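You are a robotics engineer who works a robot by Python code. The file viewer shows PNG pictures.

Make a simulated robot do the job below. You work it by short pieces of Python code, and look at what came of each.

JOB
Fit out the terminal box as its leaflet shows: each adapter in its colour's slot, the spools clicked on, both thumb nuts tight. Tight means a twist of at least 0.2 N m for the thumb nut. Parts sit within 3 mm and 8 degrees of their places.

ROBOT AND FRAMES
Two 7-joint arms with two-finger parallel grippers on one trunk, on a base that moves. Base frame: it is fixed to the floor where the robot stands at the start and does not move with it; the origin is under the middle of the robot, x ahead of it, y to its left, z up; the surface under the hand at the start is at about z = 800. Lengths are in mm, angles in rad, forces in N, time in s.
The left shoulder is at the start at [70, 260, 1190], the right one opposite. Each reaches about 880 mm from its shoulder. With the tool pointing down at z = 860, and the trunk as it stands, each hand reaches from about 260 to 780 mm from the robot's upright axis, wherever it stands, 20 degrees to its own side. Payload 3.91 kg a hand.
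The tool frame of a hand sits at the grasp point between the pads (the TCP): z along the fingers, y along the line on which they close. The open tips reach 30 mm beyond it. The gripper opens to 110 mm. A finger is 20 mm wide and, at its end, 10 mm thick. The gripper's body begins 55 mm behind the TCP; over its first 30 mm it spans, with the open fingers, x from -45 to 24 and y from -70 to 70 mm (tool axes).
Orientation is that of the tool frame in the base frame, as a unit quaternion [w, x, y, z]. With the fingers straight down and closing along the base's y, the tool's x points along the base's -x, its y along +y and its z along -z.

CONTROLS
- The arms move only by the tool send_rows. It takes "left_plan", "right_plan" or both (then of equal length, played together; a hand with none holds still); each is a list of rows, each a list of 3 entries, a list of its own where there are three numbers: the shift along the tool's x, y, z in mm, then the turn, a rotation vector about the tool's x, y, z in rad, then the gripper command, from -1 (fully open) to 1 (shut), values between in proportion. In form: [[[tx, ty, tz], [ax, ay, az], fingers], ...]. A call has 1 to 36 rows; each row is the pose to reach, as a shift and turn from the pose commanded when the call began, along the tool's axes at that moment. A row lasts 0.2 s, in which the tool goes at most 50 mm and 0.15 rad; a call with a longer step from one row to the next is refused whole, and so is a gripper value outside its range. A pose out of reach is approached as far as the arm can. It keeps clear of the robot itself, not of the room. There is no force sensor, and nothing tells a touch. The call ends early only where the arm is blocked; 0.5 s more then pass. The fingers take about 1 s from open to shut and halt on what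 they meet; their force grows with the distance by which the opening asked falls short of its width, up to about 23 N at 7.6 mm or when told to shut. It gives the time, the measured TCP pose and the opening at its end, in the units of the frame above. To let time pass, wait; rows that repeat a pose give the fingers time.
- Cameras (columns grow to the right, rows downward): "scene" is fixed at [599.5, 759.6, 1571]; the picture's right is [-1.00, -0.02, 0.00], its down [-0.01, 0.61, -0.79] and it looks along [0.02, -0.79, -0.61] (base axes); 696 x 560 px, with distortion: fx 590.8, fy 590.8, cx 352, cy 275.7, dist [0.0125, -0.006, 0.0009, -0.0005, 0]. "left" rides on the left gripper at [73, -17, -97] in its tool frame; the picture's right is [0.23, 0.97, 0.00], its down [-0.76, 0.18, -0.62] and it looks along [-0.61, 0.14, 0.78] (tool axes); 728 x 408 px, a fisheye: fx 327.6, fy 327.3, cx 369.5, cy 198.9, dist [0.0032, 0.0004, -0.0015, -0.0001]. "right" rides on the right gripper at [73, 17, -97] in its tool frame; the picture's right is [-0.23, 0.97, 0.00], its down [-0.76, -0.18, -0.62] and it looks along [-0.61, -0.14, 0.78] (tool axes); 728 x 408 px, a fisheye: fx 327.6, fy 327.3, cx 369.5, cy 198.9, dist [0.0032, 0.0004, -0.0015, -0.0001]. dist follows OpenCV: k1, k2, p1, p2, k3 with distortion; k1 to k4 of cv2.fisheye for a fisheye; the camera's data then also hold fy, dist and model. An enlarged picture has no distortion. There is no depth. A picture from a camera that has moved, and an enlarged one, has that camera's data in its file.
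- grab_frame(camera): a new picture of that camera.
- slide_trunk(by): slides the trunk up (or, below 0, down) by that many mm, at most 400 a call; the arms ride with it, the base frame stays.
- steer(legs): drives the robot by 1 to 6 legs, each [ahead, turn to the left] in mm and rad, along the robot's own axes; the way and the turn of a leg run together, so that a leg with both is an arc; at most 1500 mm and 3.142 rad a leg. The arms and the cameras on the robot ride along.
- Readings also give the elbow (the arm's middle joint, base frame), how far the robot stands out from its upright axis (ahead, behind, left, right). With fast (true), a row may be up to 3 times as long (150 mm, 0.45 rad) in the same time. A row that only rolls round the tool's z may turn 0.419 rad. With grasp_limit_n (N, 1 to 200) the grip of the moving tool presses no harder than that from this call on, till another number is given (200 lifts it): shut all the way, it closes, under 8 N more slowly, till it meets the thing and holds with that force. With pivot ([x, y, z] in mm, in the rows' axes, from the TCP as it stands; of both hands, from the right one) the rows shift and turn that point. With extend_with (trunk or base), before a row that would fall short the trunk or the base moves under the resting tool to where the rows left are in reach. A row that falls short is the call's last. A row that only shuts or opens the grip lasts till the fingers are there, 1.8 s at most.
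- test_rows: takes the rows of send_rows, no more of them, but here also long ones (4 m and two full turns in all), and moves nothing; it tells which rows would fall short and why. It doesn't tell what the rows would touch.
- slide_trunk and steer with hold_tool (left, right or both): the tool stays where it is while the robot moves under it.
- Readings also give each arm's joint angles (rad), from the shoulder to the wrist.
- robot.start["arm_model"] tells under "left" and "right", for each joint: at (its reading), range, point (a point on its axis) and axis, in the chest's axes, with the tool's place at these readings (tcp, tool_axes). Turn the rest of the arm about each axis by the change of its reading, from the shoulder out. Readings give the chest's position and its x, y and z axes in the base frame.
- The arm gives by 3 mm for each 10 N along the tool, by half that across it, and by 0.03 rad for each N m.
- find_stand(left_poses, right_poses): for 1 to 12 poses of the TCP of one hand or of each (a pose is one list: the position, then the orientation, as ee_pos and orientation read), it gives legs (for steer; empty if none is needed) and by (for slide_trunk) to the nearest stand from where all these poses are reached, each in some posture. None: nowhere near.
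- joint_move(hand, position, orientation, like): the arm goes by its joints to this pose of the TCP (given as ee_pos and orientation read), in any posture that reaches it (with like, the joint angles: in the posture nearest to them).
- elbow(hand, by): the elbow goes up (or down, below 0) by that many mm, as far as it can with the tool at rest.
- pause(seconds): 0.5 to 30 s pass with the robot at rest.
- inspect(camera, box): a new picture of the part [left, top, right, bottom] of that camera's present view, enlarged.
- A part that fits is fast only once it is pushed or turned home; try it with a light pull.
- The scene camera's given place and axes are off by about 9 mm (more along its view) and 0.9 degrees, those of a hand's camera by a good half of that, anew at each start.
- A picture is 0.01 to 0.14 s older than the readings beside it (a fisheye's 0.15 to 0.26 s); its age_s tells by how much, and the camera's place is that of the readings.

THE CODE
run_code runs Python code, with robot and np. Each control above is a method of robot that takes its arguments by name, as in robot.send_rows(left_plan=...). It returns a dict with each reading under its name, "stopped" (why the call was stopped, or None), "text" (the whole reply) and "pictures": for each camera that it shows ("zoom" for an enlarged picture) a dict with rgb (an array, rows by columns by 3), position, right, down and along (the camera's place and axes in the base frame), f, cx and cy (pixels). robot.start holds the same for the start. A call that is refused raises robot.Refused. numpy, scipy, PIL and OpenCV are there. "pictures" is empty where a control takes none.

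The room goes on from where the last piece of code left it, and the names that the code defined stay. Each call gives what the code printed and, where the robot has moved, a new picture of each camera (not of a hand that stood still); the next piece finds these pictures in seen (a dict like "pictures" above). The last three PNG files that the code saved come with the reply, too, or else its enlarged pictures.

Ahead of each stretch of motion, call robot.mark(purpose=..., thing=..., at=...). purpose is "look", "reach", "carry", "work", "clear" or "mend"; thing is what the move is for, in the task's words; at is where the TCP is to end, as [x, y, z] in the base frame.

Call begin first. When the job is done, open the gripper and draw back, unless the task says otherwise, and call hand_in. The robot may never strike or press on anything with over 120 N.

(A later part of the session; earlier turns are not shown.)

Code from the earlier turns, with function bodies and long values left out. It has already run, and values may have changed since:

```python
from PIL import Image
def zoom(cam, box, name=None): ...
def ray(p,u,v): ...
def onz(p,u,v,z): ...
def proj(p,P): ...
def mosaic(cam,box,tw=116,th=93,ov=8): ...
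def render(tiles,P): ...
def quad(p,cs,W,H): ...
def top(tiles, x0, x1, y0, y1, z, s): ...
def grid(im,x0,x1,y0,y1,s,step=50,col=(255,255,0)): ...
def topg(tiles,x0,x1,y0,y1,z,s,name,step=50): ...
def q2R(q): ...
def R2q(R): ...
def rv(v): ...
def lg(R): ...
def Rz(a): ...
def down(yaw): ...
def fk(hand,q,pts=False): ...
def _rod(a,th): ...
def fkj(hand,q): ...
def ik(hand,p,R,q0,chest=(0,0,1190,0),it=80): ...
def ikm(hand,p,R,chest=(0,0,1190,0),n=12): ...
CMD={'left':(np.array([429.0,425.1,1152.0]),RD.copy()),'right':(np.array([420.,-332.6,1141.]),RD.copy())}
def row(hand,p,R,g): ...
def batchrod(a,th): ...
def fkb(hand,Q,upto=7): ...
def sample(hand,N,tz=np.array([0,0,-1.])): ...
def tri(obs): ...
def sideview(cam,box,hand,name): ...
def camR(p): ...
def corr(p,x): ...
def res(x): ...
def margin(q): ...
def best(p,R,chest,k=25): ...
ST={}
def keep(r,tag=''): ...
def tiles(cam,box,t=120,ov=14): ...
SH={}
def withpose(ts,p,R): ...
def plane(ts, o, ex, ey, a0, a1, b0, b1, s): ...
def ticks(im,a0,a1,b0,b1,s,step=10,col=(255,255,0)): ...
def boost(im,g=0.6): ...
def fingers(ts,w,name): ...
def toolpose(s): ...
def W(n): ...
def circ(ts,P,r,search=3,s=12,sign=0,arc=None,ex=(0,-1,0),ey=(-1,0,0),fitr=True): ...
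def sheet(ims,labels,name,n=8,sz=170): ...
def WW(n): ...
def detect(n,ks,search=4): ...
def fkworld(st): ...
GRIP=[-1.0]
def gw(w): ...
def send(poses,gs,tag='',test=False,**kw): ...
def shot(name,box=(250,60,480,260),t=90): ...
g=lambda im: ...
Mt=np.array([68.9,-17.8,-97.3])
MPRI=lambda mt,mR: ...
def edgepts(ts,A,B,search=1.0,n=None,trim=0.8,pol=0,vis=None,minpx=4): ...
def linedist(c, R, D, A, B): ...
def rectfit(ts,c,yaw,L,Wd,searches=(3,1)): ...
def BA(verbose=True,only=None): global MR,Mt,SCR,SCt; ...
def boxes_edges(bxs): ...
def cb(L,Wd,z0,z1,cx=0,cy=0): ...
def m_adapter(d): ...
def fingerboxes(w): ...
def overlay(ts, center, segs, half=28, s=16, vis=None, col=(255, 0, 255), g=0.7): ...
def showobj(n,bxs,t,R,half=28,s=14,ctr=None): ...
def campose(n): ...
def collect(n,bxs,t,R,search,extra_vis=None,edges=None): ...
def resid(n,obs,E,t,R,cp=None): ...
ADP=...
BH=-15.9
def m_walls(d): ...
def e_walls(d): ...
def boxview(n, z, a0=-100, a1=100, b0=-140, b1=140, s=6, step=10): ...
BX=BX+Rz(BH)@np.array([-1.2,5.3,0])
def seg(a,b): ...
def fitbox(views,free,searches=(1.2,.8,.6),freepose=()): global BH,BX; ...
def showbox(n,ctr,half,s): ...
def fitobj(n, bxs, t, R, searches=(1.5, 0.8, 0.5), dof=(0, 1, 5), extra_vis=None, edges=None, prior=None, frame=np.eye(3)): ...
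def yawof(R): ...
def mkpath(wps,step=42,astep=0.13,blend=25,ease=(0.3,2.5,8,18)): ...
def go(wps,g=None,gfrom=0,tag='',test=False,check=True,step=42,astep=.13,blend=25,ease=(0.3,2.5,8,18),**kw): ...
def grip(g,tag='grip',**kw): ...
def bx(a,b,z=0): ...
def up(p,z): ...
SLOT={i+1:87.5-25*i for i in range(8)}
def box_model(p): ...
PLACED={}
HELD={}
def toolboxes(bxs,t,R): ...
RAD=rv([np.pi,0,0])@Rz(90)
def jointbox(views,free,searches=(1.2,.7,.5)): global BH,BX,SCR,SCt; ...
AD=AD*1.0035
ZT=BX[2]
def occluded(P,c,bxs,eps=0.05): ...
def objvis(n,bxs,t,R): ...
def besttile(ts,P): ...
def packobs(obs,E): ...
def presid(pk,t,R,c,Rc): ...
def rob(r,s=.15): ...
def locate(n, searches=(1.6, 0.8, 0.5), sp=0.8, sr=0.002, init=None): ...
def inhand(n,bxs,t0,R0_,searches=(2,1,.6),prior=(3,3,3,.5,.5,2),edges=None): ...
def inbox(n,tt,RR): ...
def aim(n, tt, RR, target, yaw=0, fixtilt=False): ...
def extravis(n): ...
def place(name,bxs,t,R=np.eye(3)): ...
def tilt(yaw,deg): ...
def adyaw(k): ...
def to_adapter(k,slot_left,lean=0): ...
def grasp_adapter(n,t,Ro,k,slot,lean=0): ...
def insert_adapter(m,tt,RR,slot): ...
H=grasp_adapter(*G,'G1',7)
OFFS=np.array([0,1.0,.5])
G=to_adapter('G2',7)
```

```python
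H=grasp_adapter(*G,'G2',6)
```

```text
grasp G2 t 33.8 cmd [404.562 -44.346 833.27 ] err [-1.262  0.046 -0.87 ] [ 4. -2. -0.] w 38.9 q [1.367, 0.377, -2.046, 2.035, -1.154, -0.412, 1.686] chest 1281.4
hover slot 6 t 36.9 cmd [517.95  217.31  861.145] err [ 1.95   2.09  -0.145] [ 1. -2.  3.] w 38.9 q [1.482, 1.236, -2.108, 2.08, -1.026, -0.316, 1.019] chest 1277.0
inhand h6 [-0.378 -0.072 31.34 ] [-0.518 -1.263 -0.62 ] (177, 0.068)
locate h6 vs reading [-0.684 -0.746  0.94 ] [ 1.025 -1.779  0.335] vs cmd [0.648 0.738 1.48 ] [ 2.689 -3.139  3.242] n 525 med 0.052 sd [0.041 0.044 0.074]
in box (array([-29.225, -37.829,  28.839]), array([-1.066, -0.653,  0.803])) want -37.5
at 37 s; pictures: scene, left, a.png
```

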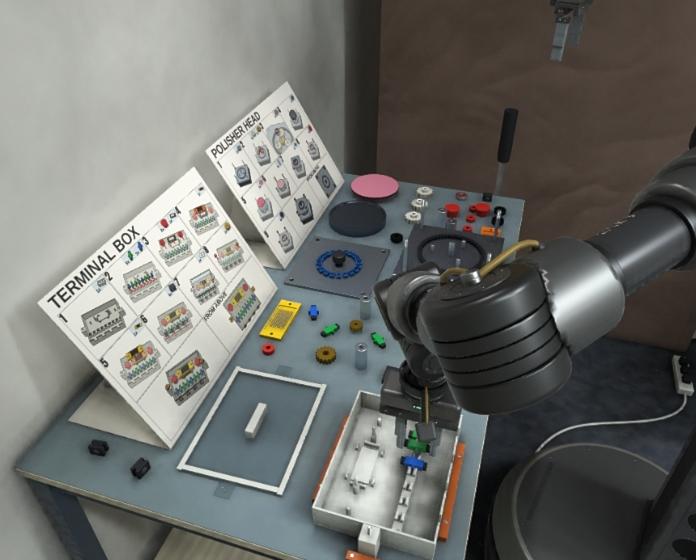

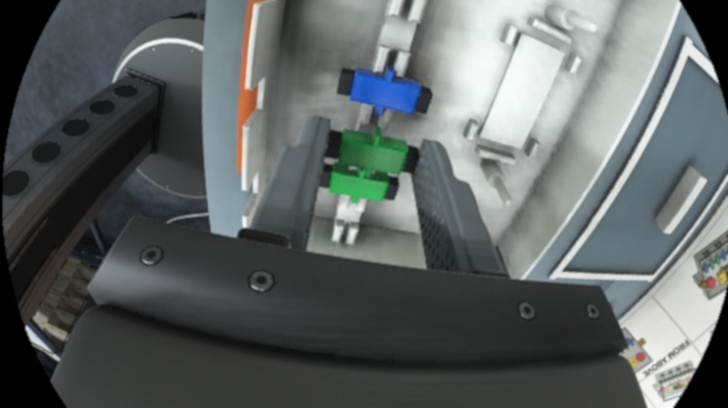

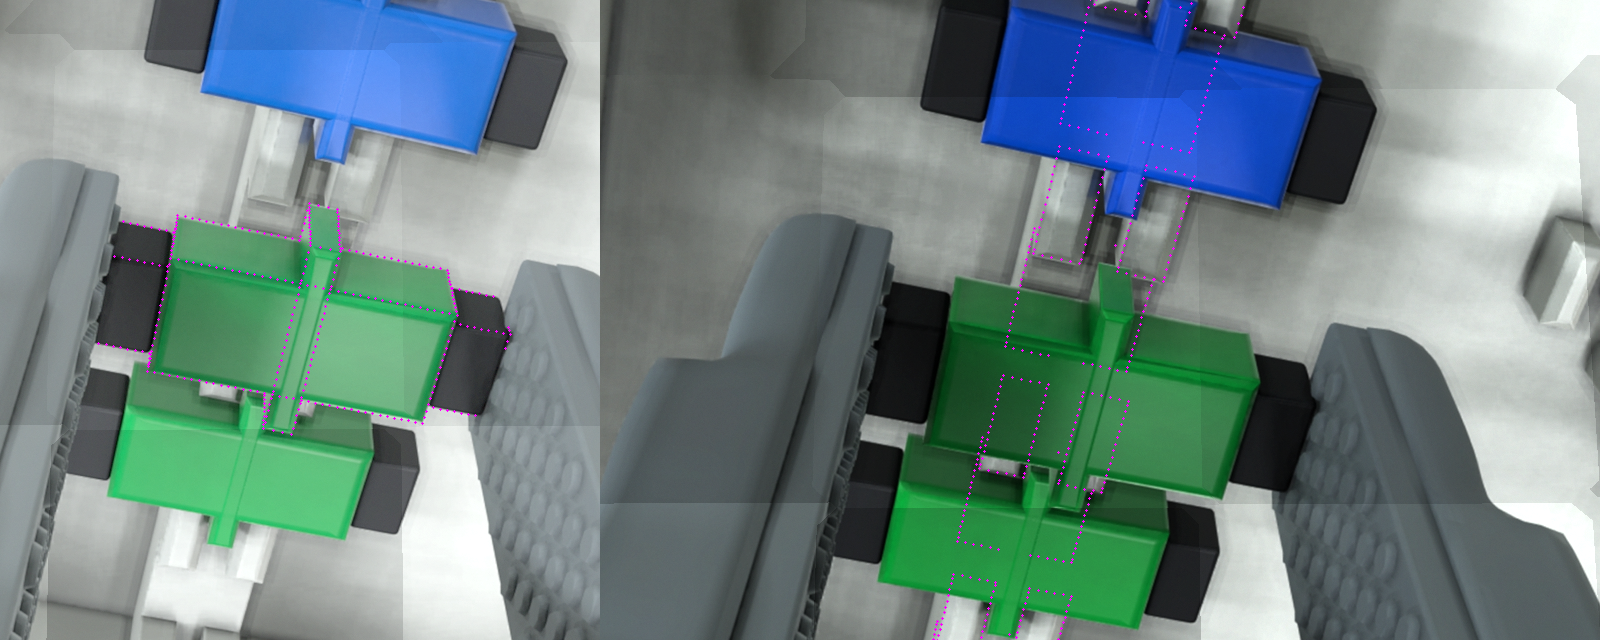

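```python
insert_adapter(*H,6)
OFFS=np.array([0.3,.8,.8])
G=to_adapter('B2',6,lean=-11)
zoom('scene',[420,230,540,350],'c.png');
```

```text
move [ -0.576   0.504 -11.839]
insert t 38.3 cmd [517.374 217.814 848.005] err [-0.274  0.686  3.495] [ 2. -3.  2.] w 38.9 q [1.447, 1.225, -2.11, 2.059, -0.991, -0.333, 0.986] chest 1279.2
inhand i6 [-0.33  -0.124 31.342] [0.415 0.089 0.237] (176, 0.073)
locate i6 vs reading [ 0.669 -0.145 -0.907] [0.064 1.129 1.162] vs cmd [0.495 0.481 2.917] [ 3.083 -2.476  2.458] n 469 med 0.049 sd [0.035 0.04  0.071]
SEATED? [-30.074 -37.733  17.135] [-0.965 -0.182 -0.282]
open t 39.1 cmd [517.374 217.814 848.005] err [-0.874  0.486 -1.605] [ 2. -3.  2.] w 54.1 q [1.44, 1.222, -2.112, 2.056, -0.984, -0.337, 0.984] chest 1277.3
hover B2 t 42.2 cmd [387.004 -80.702 850.093] err [ 0.396 -0.998 -1.593] [ 1. -4.  3.] w 54.1 q [1.356, 0.398, -1.997, 2.114, -1.052, -0.545, 2.157] chest 1280.2
seen [388.937 -87.61  799.14 ] 1.4621376942128521 (113, 0.04) expected [387.442 -85.625   1.378]
at 42 s; pictures: scene, left, b.png, a.png, c.png
```

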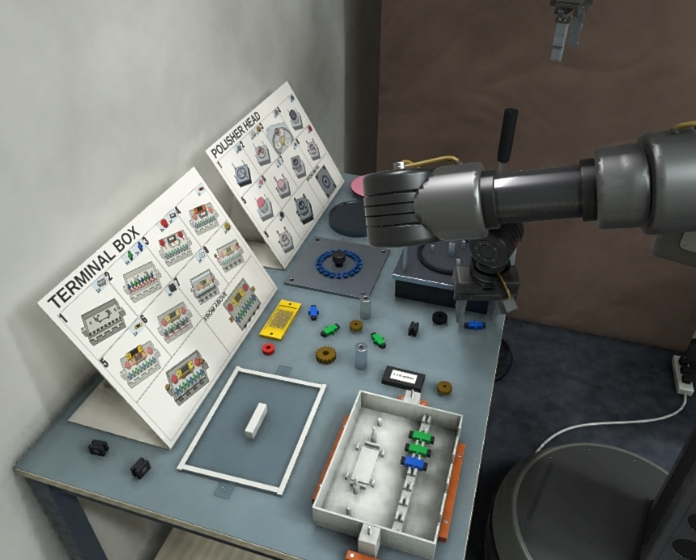

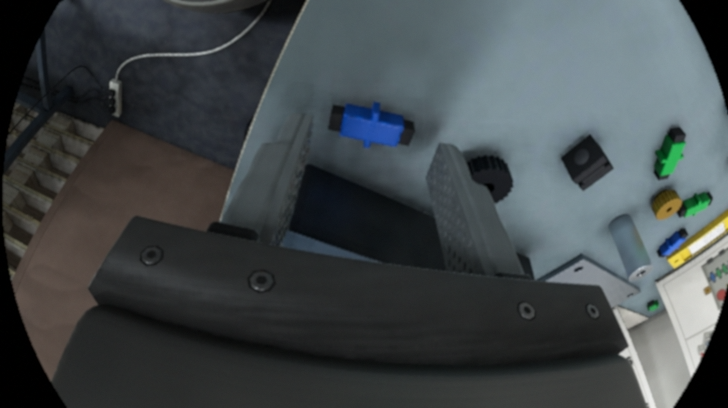

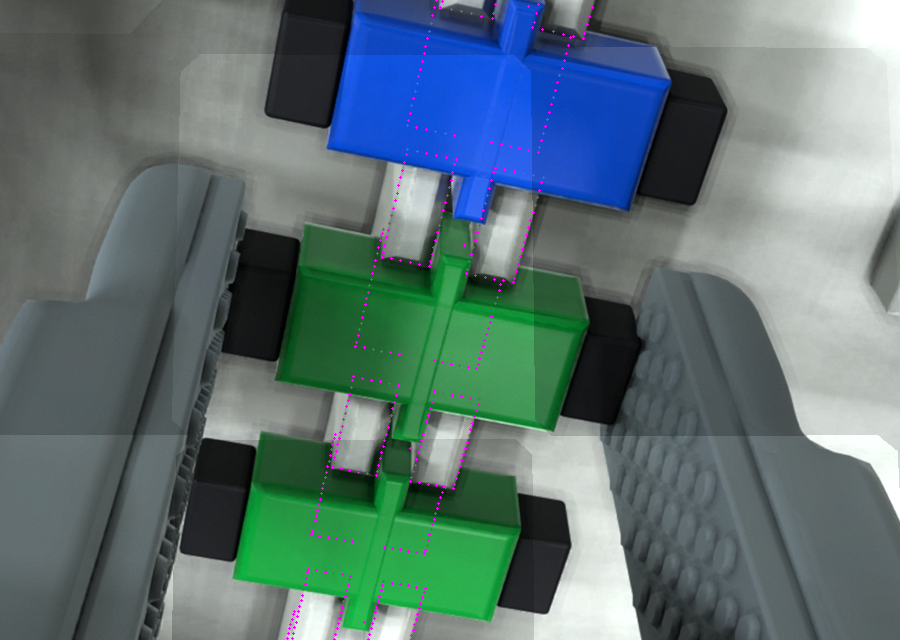

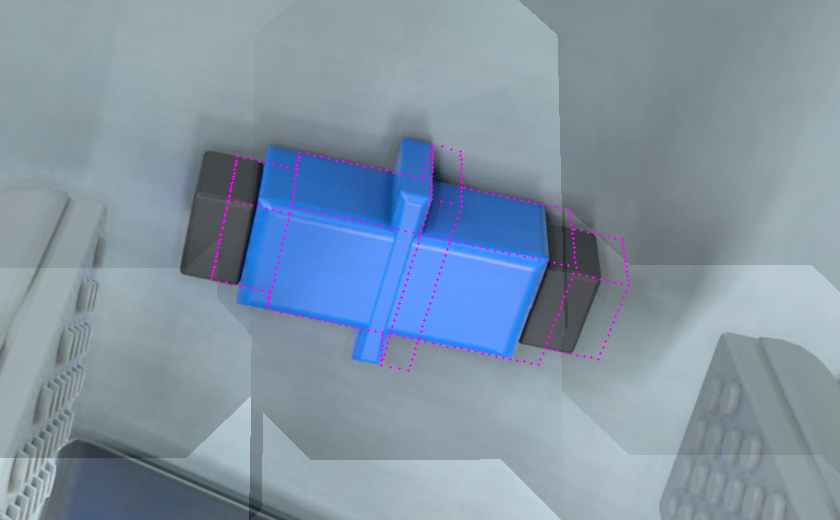

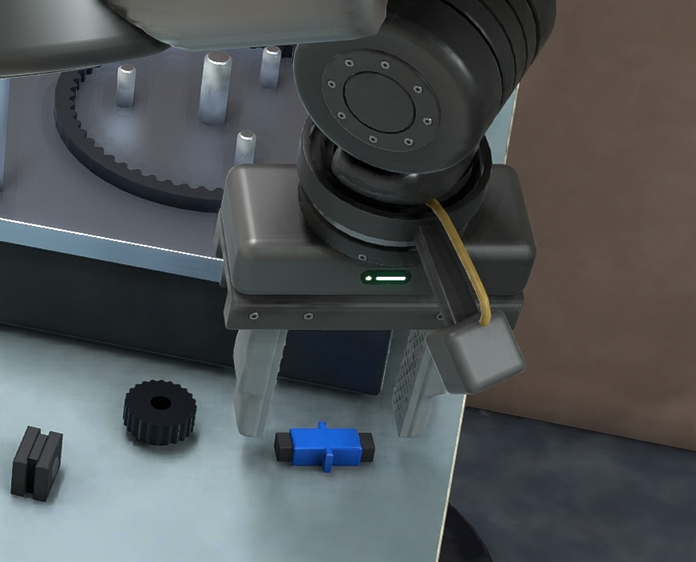

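```python
def fitms(n,bxs,t,R,prior=(5,5,1,5),d=2.0,dof=(0,1,2,5),edges=None):
    b=None
    for dx,dy in ((0,0),(d,0),(-d,0),(0,d),(0,-d)):
        try: o=fitobj(n,bxs,np.array(t)+R@[dx,dy,0],R,(2,1,.6),dof=dof,prior=prior,edges=edges)
        except Exception: continue
        if b is None or o[2][0]/(o[2][1]+.15)>b[2][0]/(b[2][1]+.15): b=o
    return b
t,Ro,q=fitms('hB2',m_adapter(AD),np.r_[ADP['B2'][:2],ZT-1],Rz(ADP['B2'][2])); print(t,yawof(Ro),q); G=('hB2',t,Ro)
Image.fromarray(showobj('hB2',m_adapter(AD),t,Ro,(42,26),10)).save('a.png')
shot('gapB',(600,255,700,355),50)
topg(W('gapB'),740,980,-330,-150,812,5,'b.png',10)
zoom('left',[635,287,671,323],'c.png');
import types
_src_to=to_adapter
def to_adapter(k,slot_left,lean=0):
    p0,R0_=CMD['left']
    robot.mark(purpose='clear',thing='adapter',at=list(up(p0,905)))
    grip(gw(54),'open')
    R=tilt(adyaw(k),lean); tip=np.r_[ADP[k][:2],ZT+19]; h=tip-30*R[:,2]-OFFS
    robot.mark(purpose='reach',thing=('green' if k[0]=='G' else 'blue')+' adapter',at=list(h-[0,0,17.5]))
    go([(up(p0,912),R0_),(up(h,912),R),(h,R)],tag='hover '+k)
    n='h'+k; shot(n,(270,70,480,230),85)
    t,Ro,q=fitms(n,m_adapter(AD),np.r_[ADP[k][:2],ZT-.5],Rz(ADP[k][2])); print('seen',t,yawof(Ro),q,'expected',ADP[k])
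    Image.fromarray(showobj(n,m_adapter(AD),t,Ro,(42,26),10)).save('a.png')
    return n,t,Ro
```

```text
[385.734 -86.756 800.445] 1.4439276039344922 (197, 0.062)
at 42 s; pictures: a.png, b.png, c.png
```

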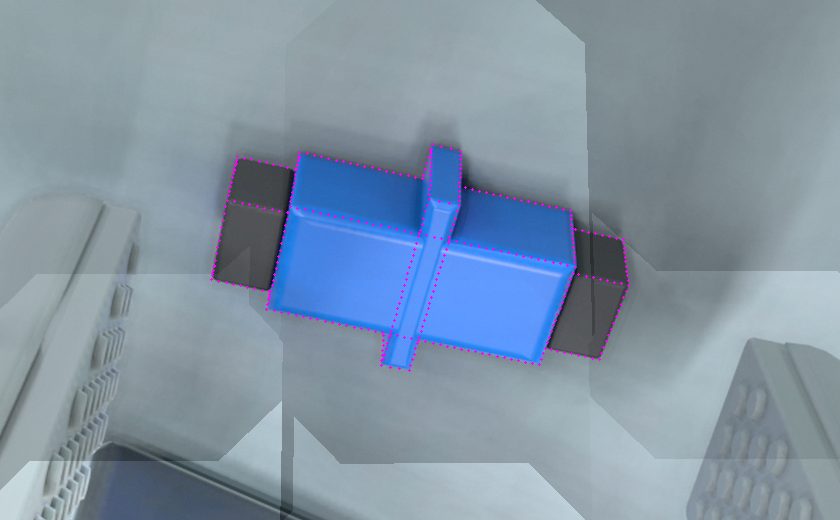

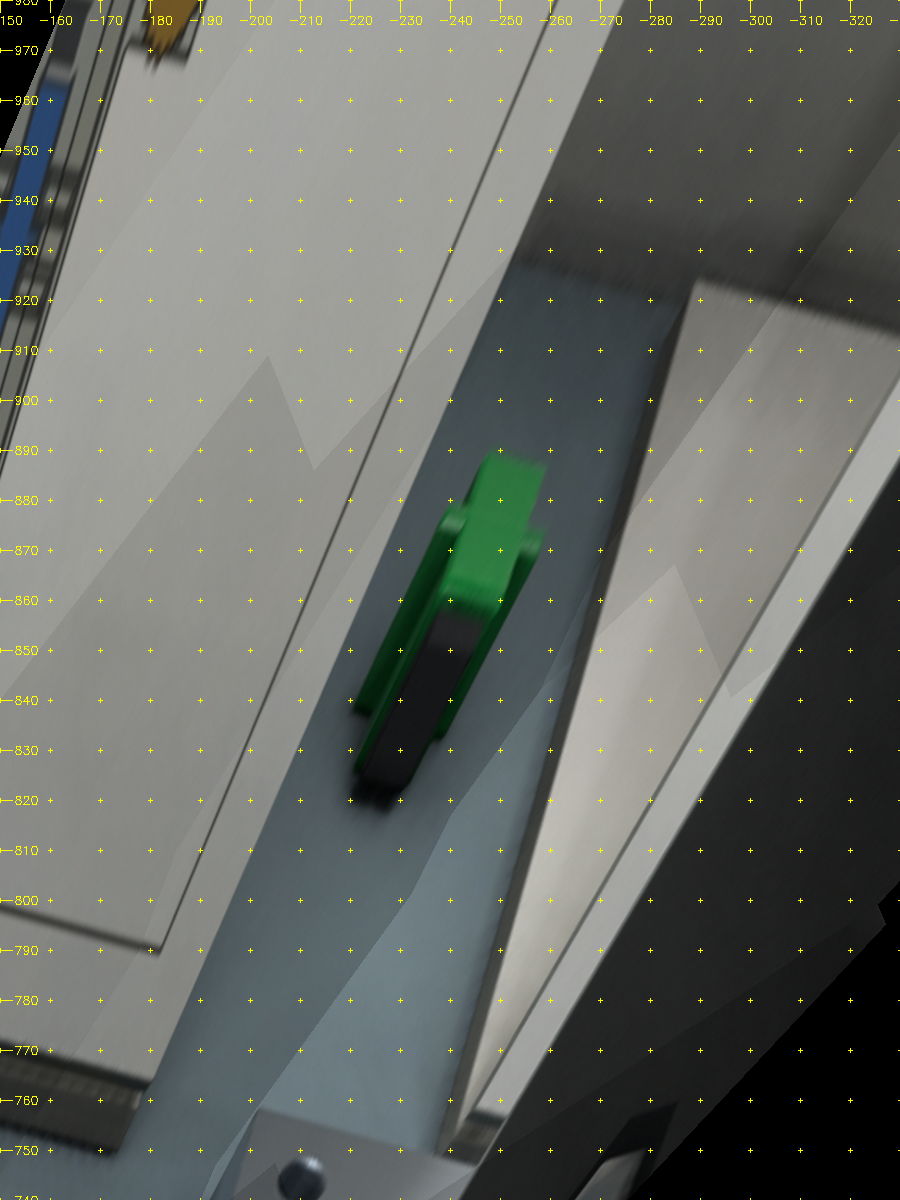

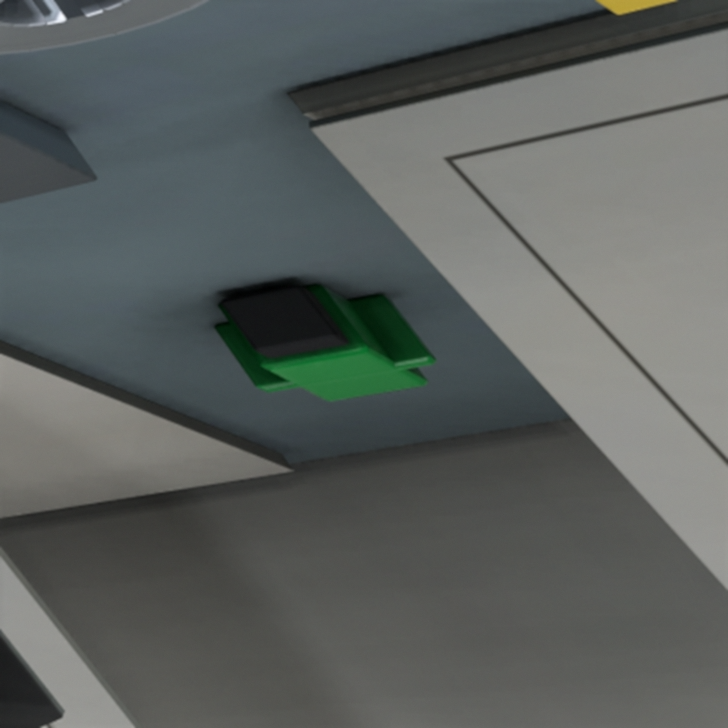

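```python
H=grasp_adapter(*G,'B2',8,lean=-11)
```

```text
grasp B2 t 44.3 cmd [385.764 -80.053 833.188] err [-0.464 -0.847 -0.388] [ 1. -4.  5.] w 39.2 q [1.312, 0.4, -2.004, 2.079, -1.026, -0.571, 2.108] chest 1280.2
hover slot 8 t 47.4 cmd [505.583 174.621 862.202] err [ 1.517  0.479 -0.402] [ 5. -2.  7.] w 39.2 q [1.415, 1.257, -2.044, 2.094, -0.874, -0.236, 0.967] chest 1277.5
inhand h8 [-0.196 -0.14  32.418] [ 0.064  0.15  -0.01 ] (185, 0.056)
locate h8 vs reading [ 0.606 -0.702  0.154] [ 0.26  -0.469  2.499] vs cmd [1.066 0.781 0.059] [ 5.125 -2.388  8.841] n 400 med 0.05 sd [0.05  0.064 0.056]
in box (array([-29.233, -88.048,  27.996]), array([0.47 , 0.013, 0.504])) want -87.5
at 47 s; pictures: scene, left, a.png
```

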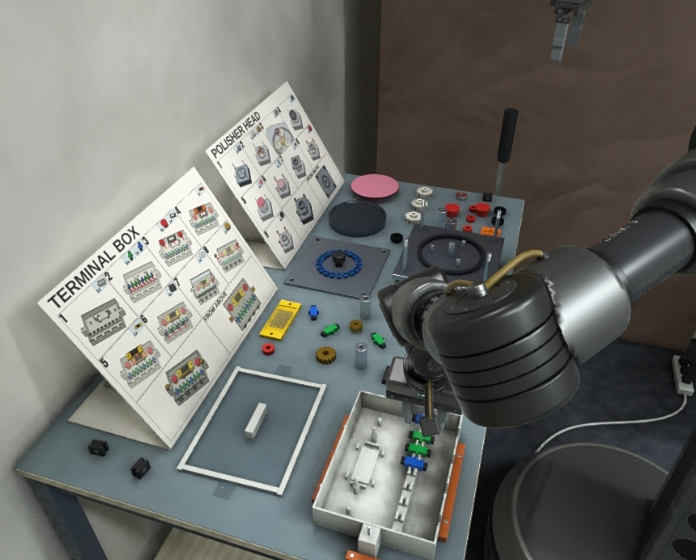

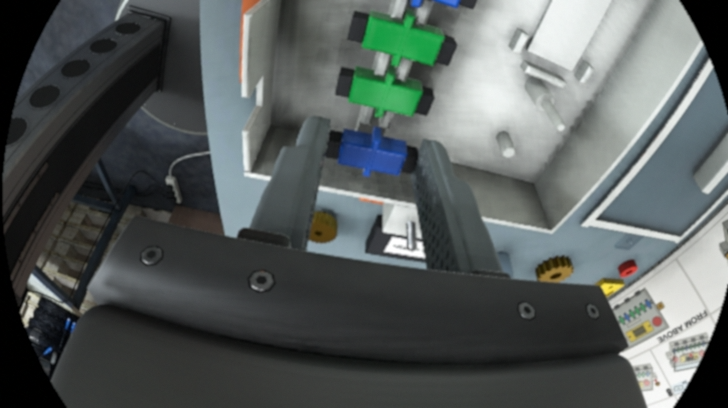

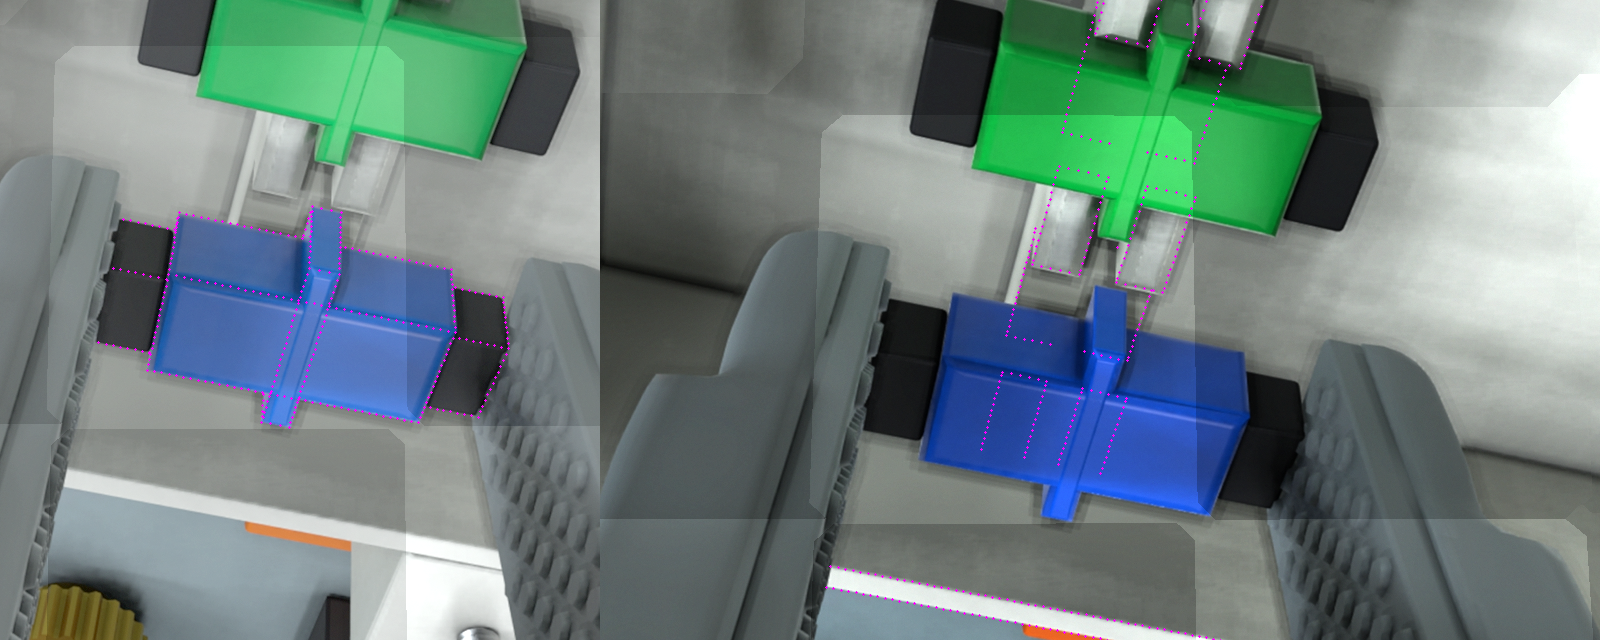

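```python
insert_adapter(*H,8)
OFFS=np.array([0.5,.6,.4])
def to_adapter(k,slot_left,lean=0,w=50):
    p0,R0_=CMD['left']
    robot.mark(purpose='clear',thing='adapter',at=list(up(p0,905)))
    grip(gw(w),'open')
    R=tilt(adyaw(k),lean); tip=np.r_[ADP[k][:2],ZT+20]; h=tip-30*R[:,2]-OFFS
    robot.mark(purpose='reach',thing=('green' if k[0]=='G' else 'blue')+' adapter',at=list(h-[0,0,18.5]))
    go([(up(p0,912),R0_),(up(h,912),R),(h,R)],tag='hover '+k)
    n='h'+k; shot(n,(270,70,480,230),85)
    t,Ro,q=fitms(n,m_adapter(AD),np.r_[ADP[k][:2],ZT-.5],Rz(ADP[k][2])); print('seen',t,yawof(Ro),q,'expected',ADP[k])
    Image.fromarray(showobj(n,m_adapter(AD),t,Ro,(42,26),10)).save('a.png')
    return n,t,Ro
G=to_adapter('G3',8)
```

```text
move [ -0.46    0.698 -10.996]
insert t 49.1 cmd [505.123 175.319 849.906] err [0.577 0.681 1.294] [ 3. -1.  7.] w 39.2 q [1.386, 1.246, -2.047, 2.07, -0.843, -0.243, 0.939] chest 1278.9
inhand i8 [ 0.379 -0.151 31.959] [-0.337  5.6   -0.269] (172, 0.052)
locate i8 vs reading [ 0.431 -0.523 -0.01 ] [1.377 0.734 2.21 ] vs cmd [1.205 0.267 1.768] [ 5.507 -2.734  8.433] n 378 med 0.051 sd [0.044 0.057 0.054]
SEATED? [-29.655 -87.292  17.75 ] [ 6.096 -0.28   0.311]
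Traceback (most recent call last):
  File "code50", line 2, in <module>
    insert_adapter(*H,8)
    ~~~~~~~~~~~~~~^^^^^^
  File "code43", line 52, in insert_adapter
    if abs(p[2]-17)>0.7 or abs(p[1]-SLOT[slot])>1 or abs(p[0]+29.9)>1: raise RuntimeError('not seated')
                                                                       ^^^^^^^^^^^^^^^^^^^^^^^^^^^^^^^^
RuntimeError: not seated
at 49 s; pictures: scene, left, b.png
```

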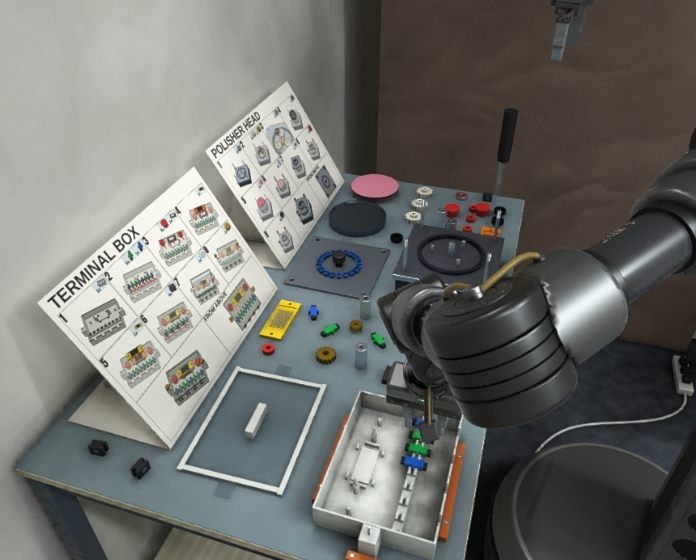

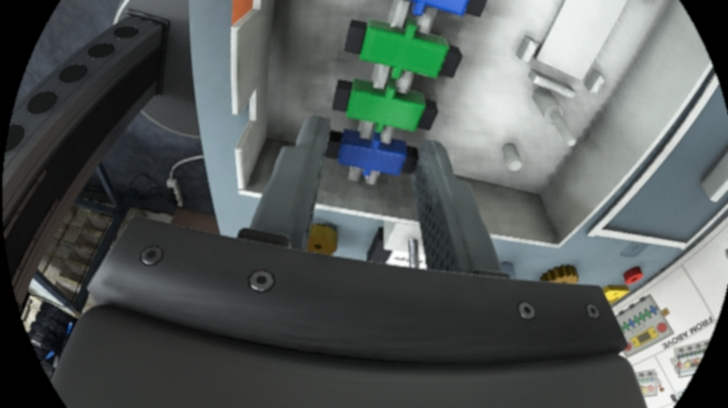

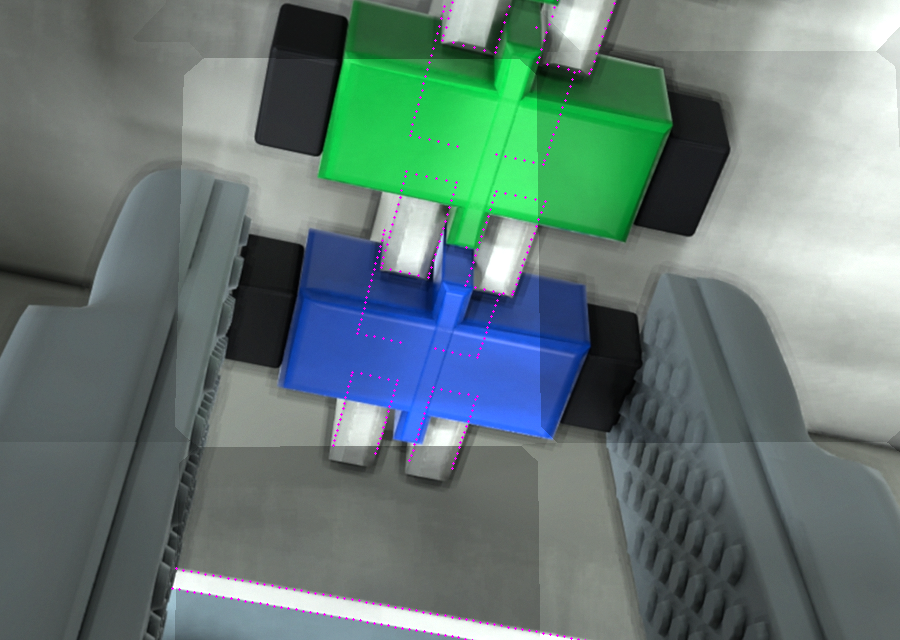

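```python
robot.mark(purpose='clear',thing='blue adapter',at=list(up(CMD['left'][0],905)))
grip(gw(50),'open')
shot('i8b',(150,0,640,270),100); HELD['i8b']=HELD['i8']; locate('i8b')
t,R,q=fitobj('i8b',m_adapter(AD),bx(-29.8,-87.4,17.3),Rz(BH)@rv([.05,0,0]),(1.5,.8,.5),dof=range(6),prior=(3,3,3,5,1,2),frame=Rz(BH))
print(Rz(BH).T@(t-BX),np.degrees(lg(Rz(BH).T@R)),q)
Image.fromarray(showobj('i8b',m_adapter(AD),t,R,(42,30),12)).save('a.png')
```

```text
open t 49.6 cmd [505.123 175.319 849.906] err [ 0.377  0.881 -0.206] [ 4. -4. -3.] w 49.9 q [1.384, 1.244, -2.049, 2.068, -0.841, -0.241, 0.929] chest 1278.2
locate i8b vs reading [ 0.806 -0.263  0.311] [-0.127  0.     3.428] vs cmd [1.235 0.229 0.678] [ 4.263 -2.992  0.336] n 376 med 0.057 sd [0.043 0.056 0.053]
[-29.71  -87.702  17.634] [ 0.574 -0.011 -0.131] (190, 0.044)
at 50 s; pictures: scene, left, a.png
```

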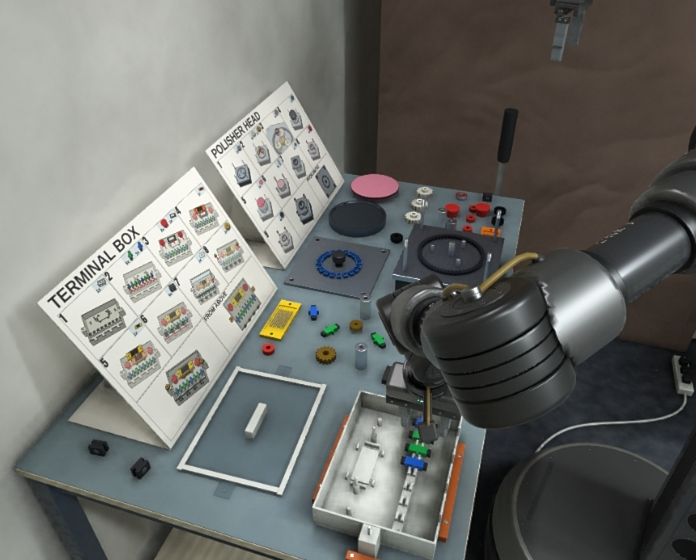

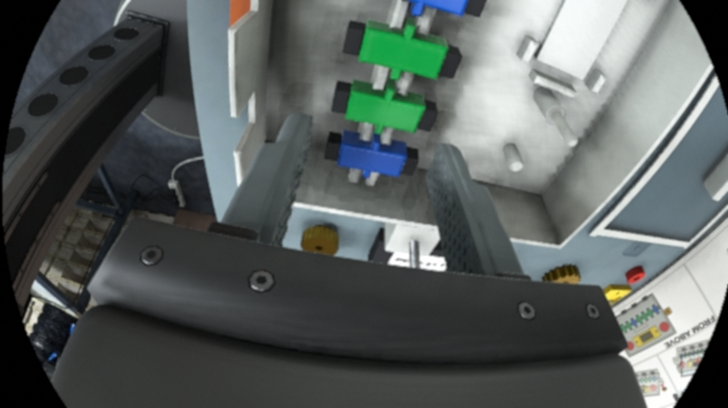

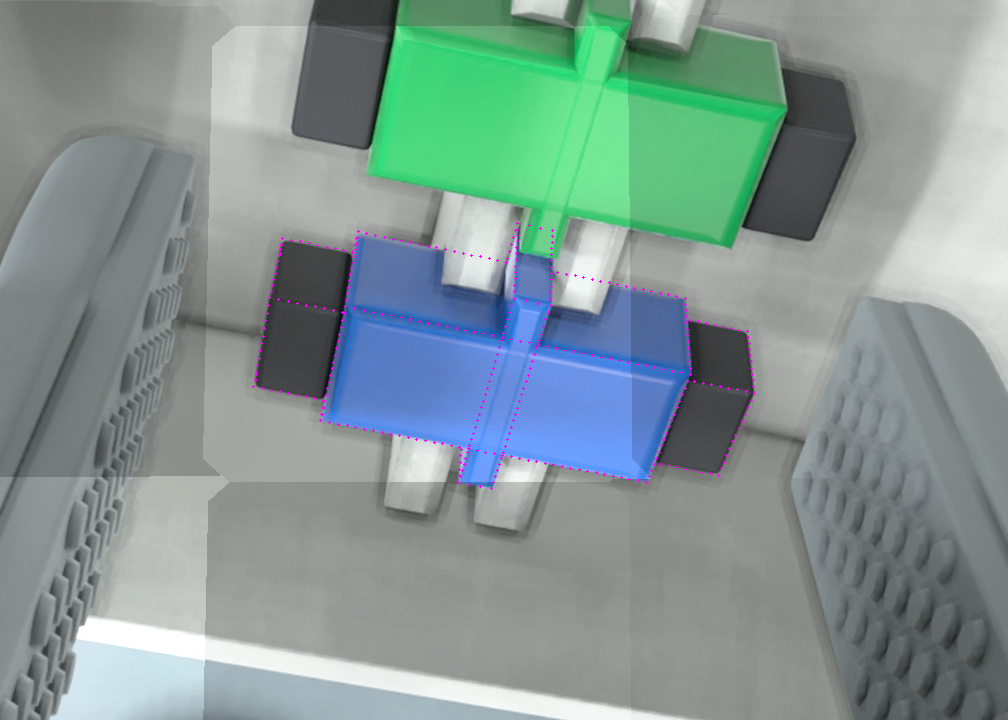

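```python
place('ad8',m_adapter(AD),(-29.9,SLOT[8],17)); OFFS=np.array([0.5,.6,.4])
def to_adapter(k,slot_left,lean=0,w=50):
    p0,R0_=CMD['left']
    if GRIP[0]>0.9:
        robot.mark(purpose='clear',thing='adapter',at=list(up(p0,905))); grip(gw(w),'open')
    R=tilt(adyaw(k),lean); tip=np.r_[ADP[k][:2],ZT+20]; h=tip-30*R[:,2]-OFFS
    robot.mark(purpose='reach',thing=('green' if k[0]=='G' else 'blue')+' adapter',at=list(h-[0,0,18.5]))
    go([(up(p0,912),R0_),(up(h,912),R),(h,R)],tag='hover '+k)
    n='h'+k; shot(n,(270,70,480,230),85)
    t,Ro,q=fitms(n,m_adapter(AD),np.r_[ADP[k][:2],ZT-.5],Rz(ADP[k][2])); print('seen',t,yawof(Ro),q,'expected',ADP[k])
    Image.fromarray(showobj(n,m_adapter(AD),t,Ro,(42,26),10)).save('a.png')
    return n,t,Ro
G=to_adapter('G3',8)
```

```text
hover G3 t 52.7 cmd [574.271 -39.218 852.045] err [-0.671 -0.482  0.055] [ 1. -2. -0.] w 49.9 q [1.48, 0.529, -2.03, 1.607, -1.07, -0.098, 0.567] chest 1278.4
seen [574.87  -40.338 802.021] -58.953153900283134 (197, 0.054) expected [574.771 -38.618 -59.131]
at 53 s; pictures: scene, left, a.png
```

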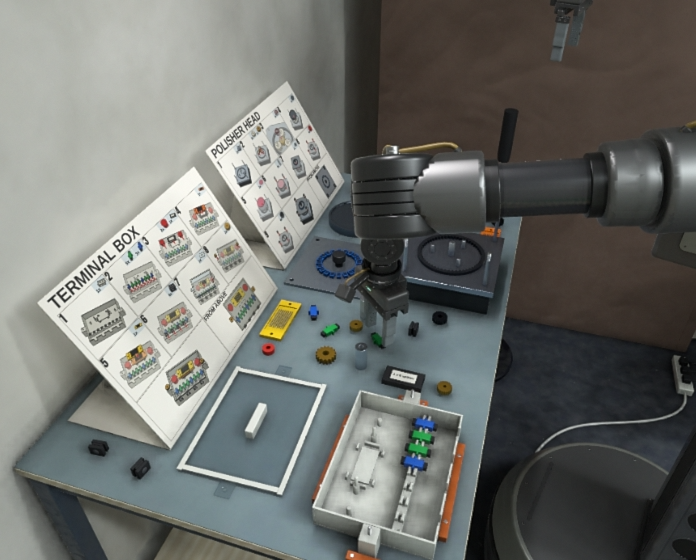

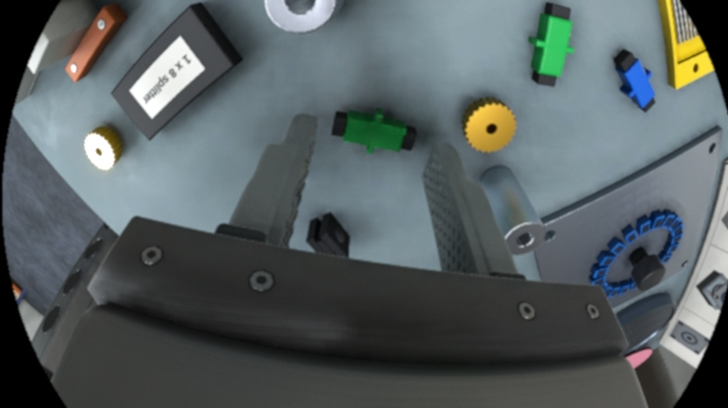

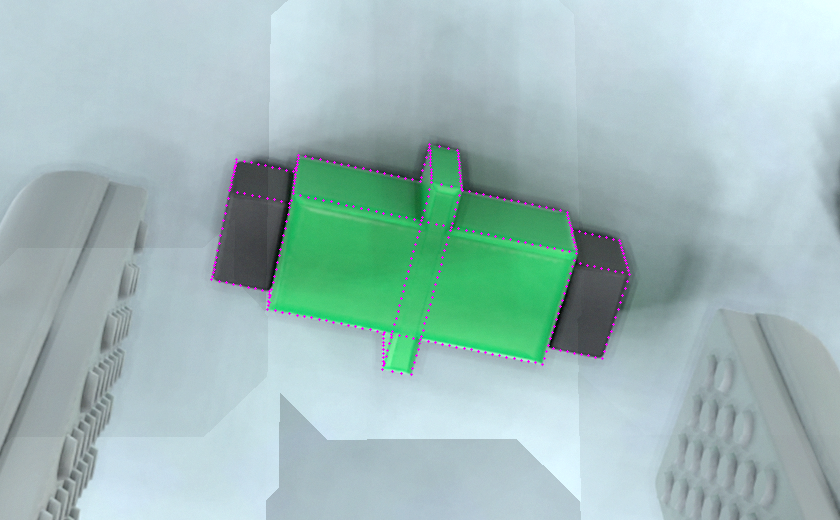

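```python
H=grasp_adapter(*G,'G3',4)
```

```text
grasp G3 t 54.7 cmd [575.501 -39.263 833.12 ] err [0.599 0.563 0.38 ] [2. 1. 1.] w 39.0 q [1.44, 0.518, -2.033, 1.564, -1.044, -0.11, 0.545] chest 1278.4
hover slot 4 t 57.9 cmd [530.99  265.835 861.245] err [ 0.11   0.865 -0.345] [ 1. -2.  3.] w 39.0 q [1.511, 1.358, -2.136, 2.019, -0.998, -0.271, 0.84] chest 1278.5
inhand h4 [ 0.122 -0.086 31.836] [-0.437 -0.816 -0.322] (181, 0.057)
locate h4 vs reading [0.028 1.617 0.291] [ 0.397 -1.764  2.116] vs cmd [-0.47   2.156  0.445] [ 1.662 -3.537  4.77 ] n 534 med 0.059 sd [0.042 0.043 0.09 ]
in box (array([-31.267,  13.951,  27.409]), array([-0.669, -0.609,  0.593])) want 12.5
at 58 s; pictures: scene, left, a.png
```

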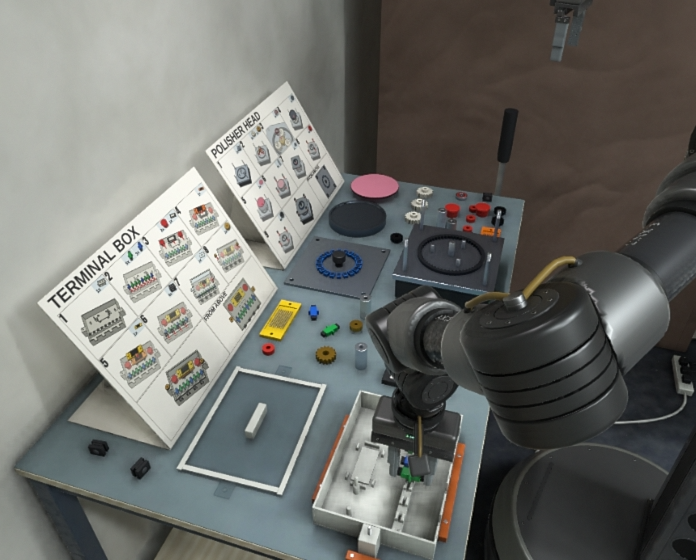

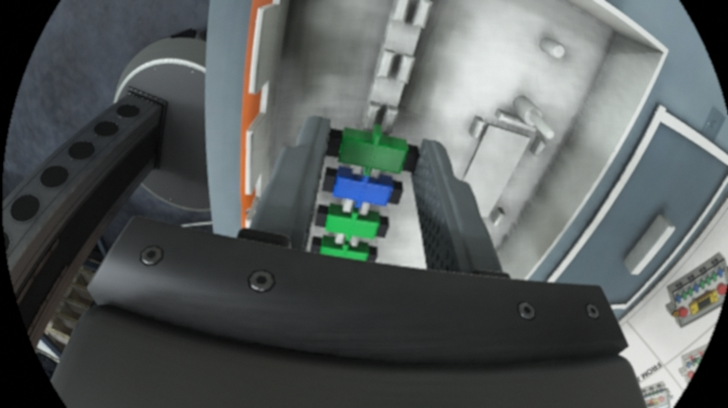

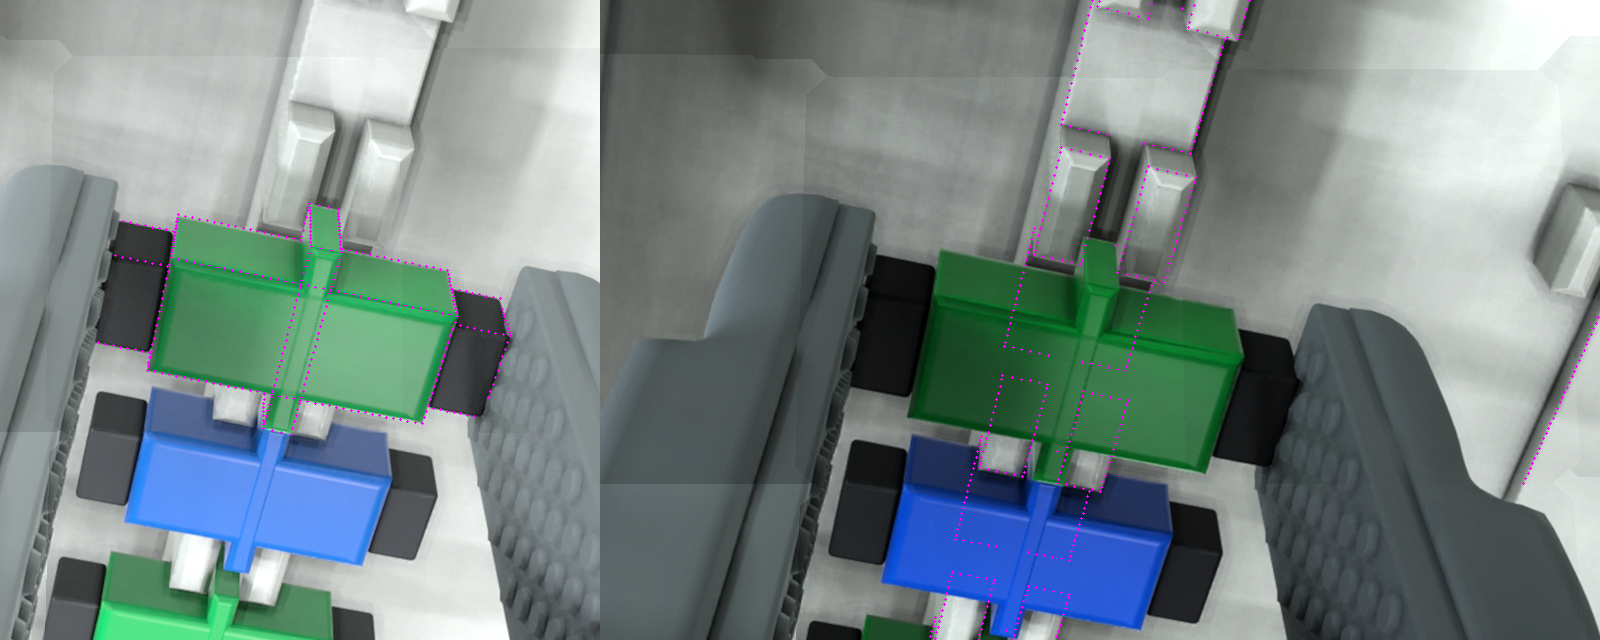

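```python
insert_adapter(*H,4)
OFFS=np.array([0,.8,.5])
G=to_adapter('G4',4)
```

```text
move [  0.902  -1.761 -10.409]
insert t 59.4 cmd [531.892 264.075 849.535] err [-0.692  0.425  6.965] [ 4. -9.  5.] w 39.5 q [1.492, 1.339, -2.136, 2.002, -0.983, -0.276, 0.831] chest 1278.8
inhand i4 [ 0.098 -0.13  31.749] [ 0.205 -0.365  0.149] (184, 0.061)
locate i4 vs reading [0.586 0.655 0.278] [-0.51  -0.192  1.807] vs cmd [-0.031  0.762  7.584] [ 4.69  -7.893  6.75 ] n 518 med 0.051 sd [0.04  0.038 0.085]
SEATED? [-29.06   11.384  22.927] [-0.8   -0.589 -0.039]
Traceback (most recent call last):
  File "code54", line 2, in <module>
    insert_adapter(*H,4)
    ~~~~~~~~~~~~~~^^^^^^
  File "code43", line 52, in insert_adapter
    if abs(p[2]-17)>0.7 or abs(p[1]-SLOT[slot])>1 or abs(p[0]+29.9)>1: raise RuntimeError('not seated')
                                                                       ^^^^^^^^^^^^^^^^^^^^^^^^^^^^^^^^
RuntimeError: not seated
at 59 s; pictures: scene, left, b.png
```

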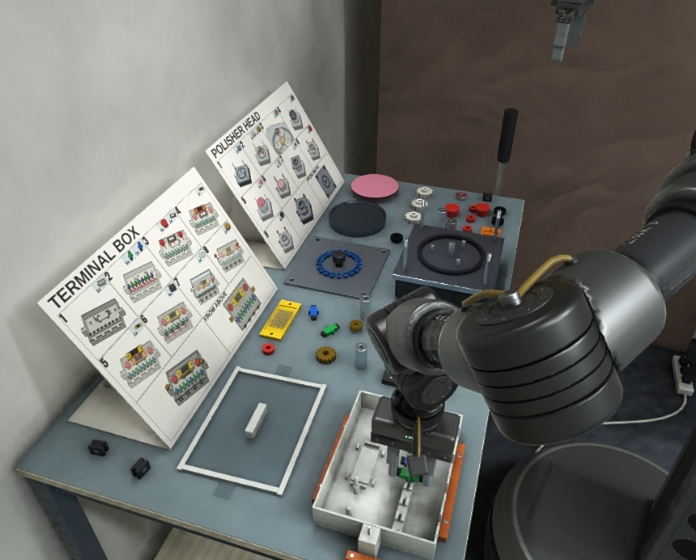

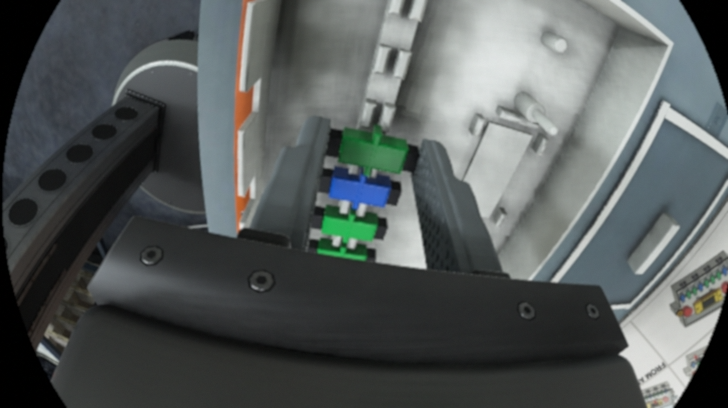

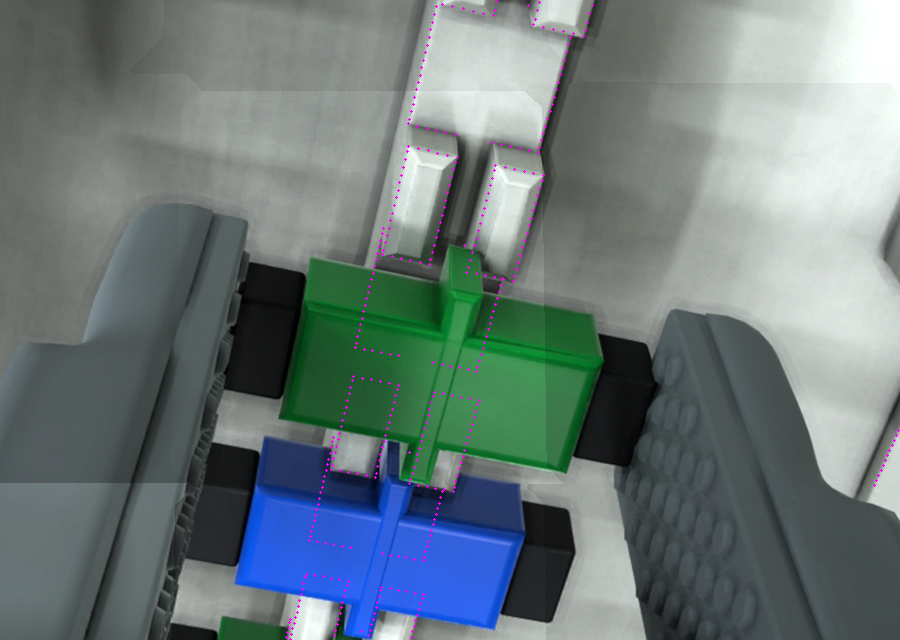

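```python
robot.mark(purpose='mend',thing='green adapter',at=list(CMD['left'][0]+[0,0,1.5]))
p0,R0_=CMD['left']; d=Rz(BH)@np.array([-.7,1.0,0])
ps=[(p0+[0,0,5],R0_),(p0+d*.6+[0,0,8],R0_),(p0+d+[0,0,8.6],R0_),(p0+d+[0,0,8.4],R0_)]
send(ps,[1]*4,'ease')
def measure(m,tt,RR,bxs=None,edges=None,box=(150,0,640,270),prior=(3,3,3,.5,.5,2)):
    shot(m,box,100); tt,RR=inhand(m,m_adapter(AD) if bxs is None else bxs,tt,RR,edges=edges,prior=prior); locate(m); print('in box',inbox(m,tt,RR)); return m,tt,RR
H=measure('h4b',H[1],H[2])
```

```text
ease t 60.3 cmd [531.489 265.227 857.935] err [ 0.111 -1.027  0.165] [ 1. -2.  4.] w 38.9 q [1.494, 1.347, -2.131, 2.007, -0.988, -0.272, 0.829] chest 1277.3
inhand h4b [ 0.196 -0.139 31.346] [ 0.304 -0.748  0.167] (164, 0.054)
locate h4b vs reading [ 0.071  0.213 -0.741] [ 1.786 -0.27   2.514] vs cmd [ 0.531 -0.49  -0.964] [ 2.665 -2.677  5.625] n 516 med 0.048 sd [0.04  0.038 0.082]
in box (array([-29.03 ,  11.321,  23.181]), array([-1.375, -0.232, -0.116]))
at 60 s; pictures: scene, 639_zoom.png, 640_zoom.png, 641_zoom.png
```

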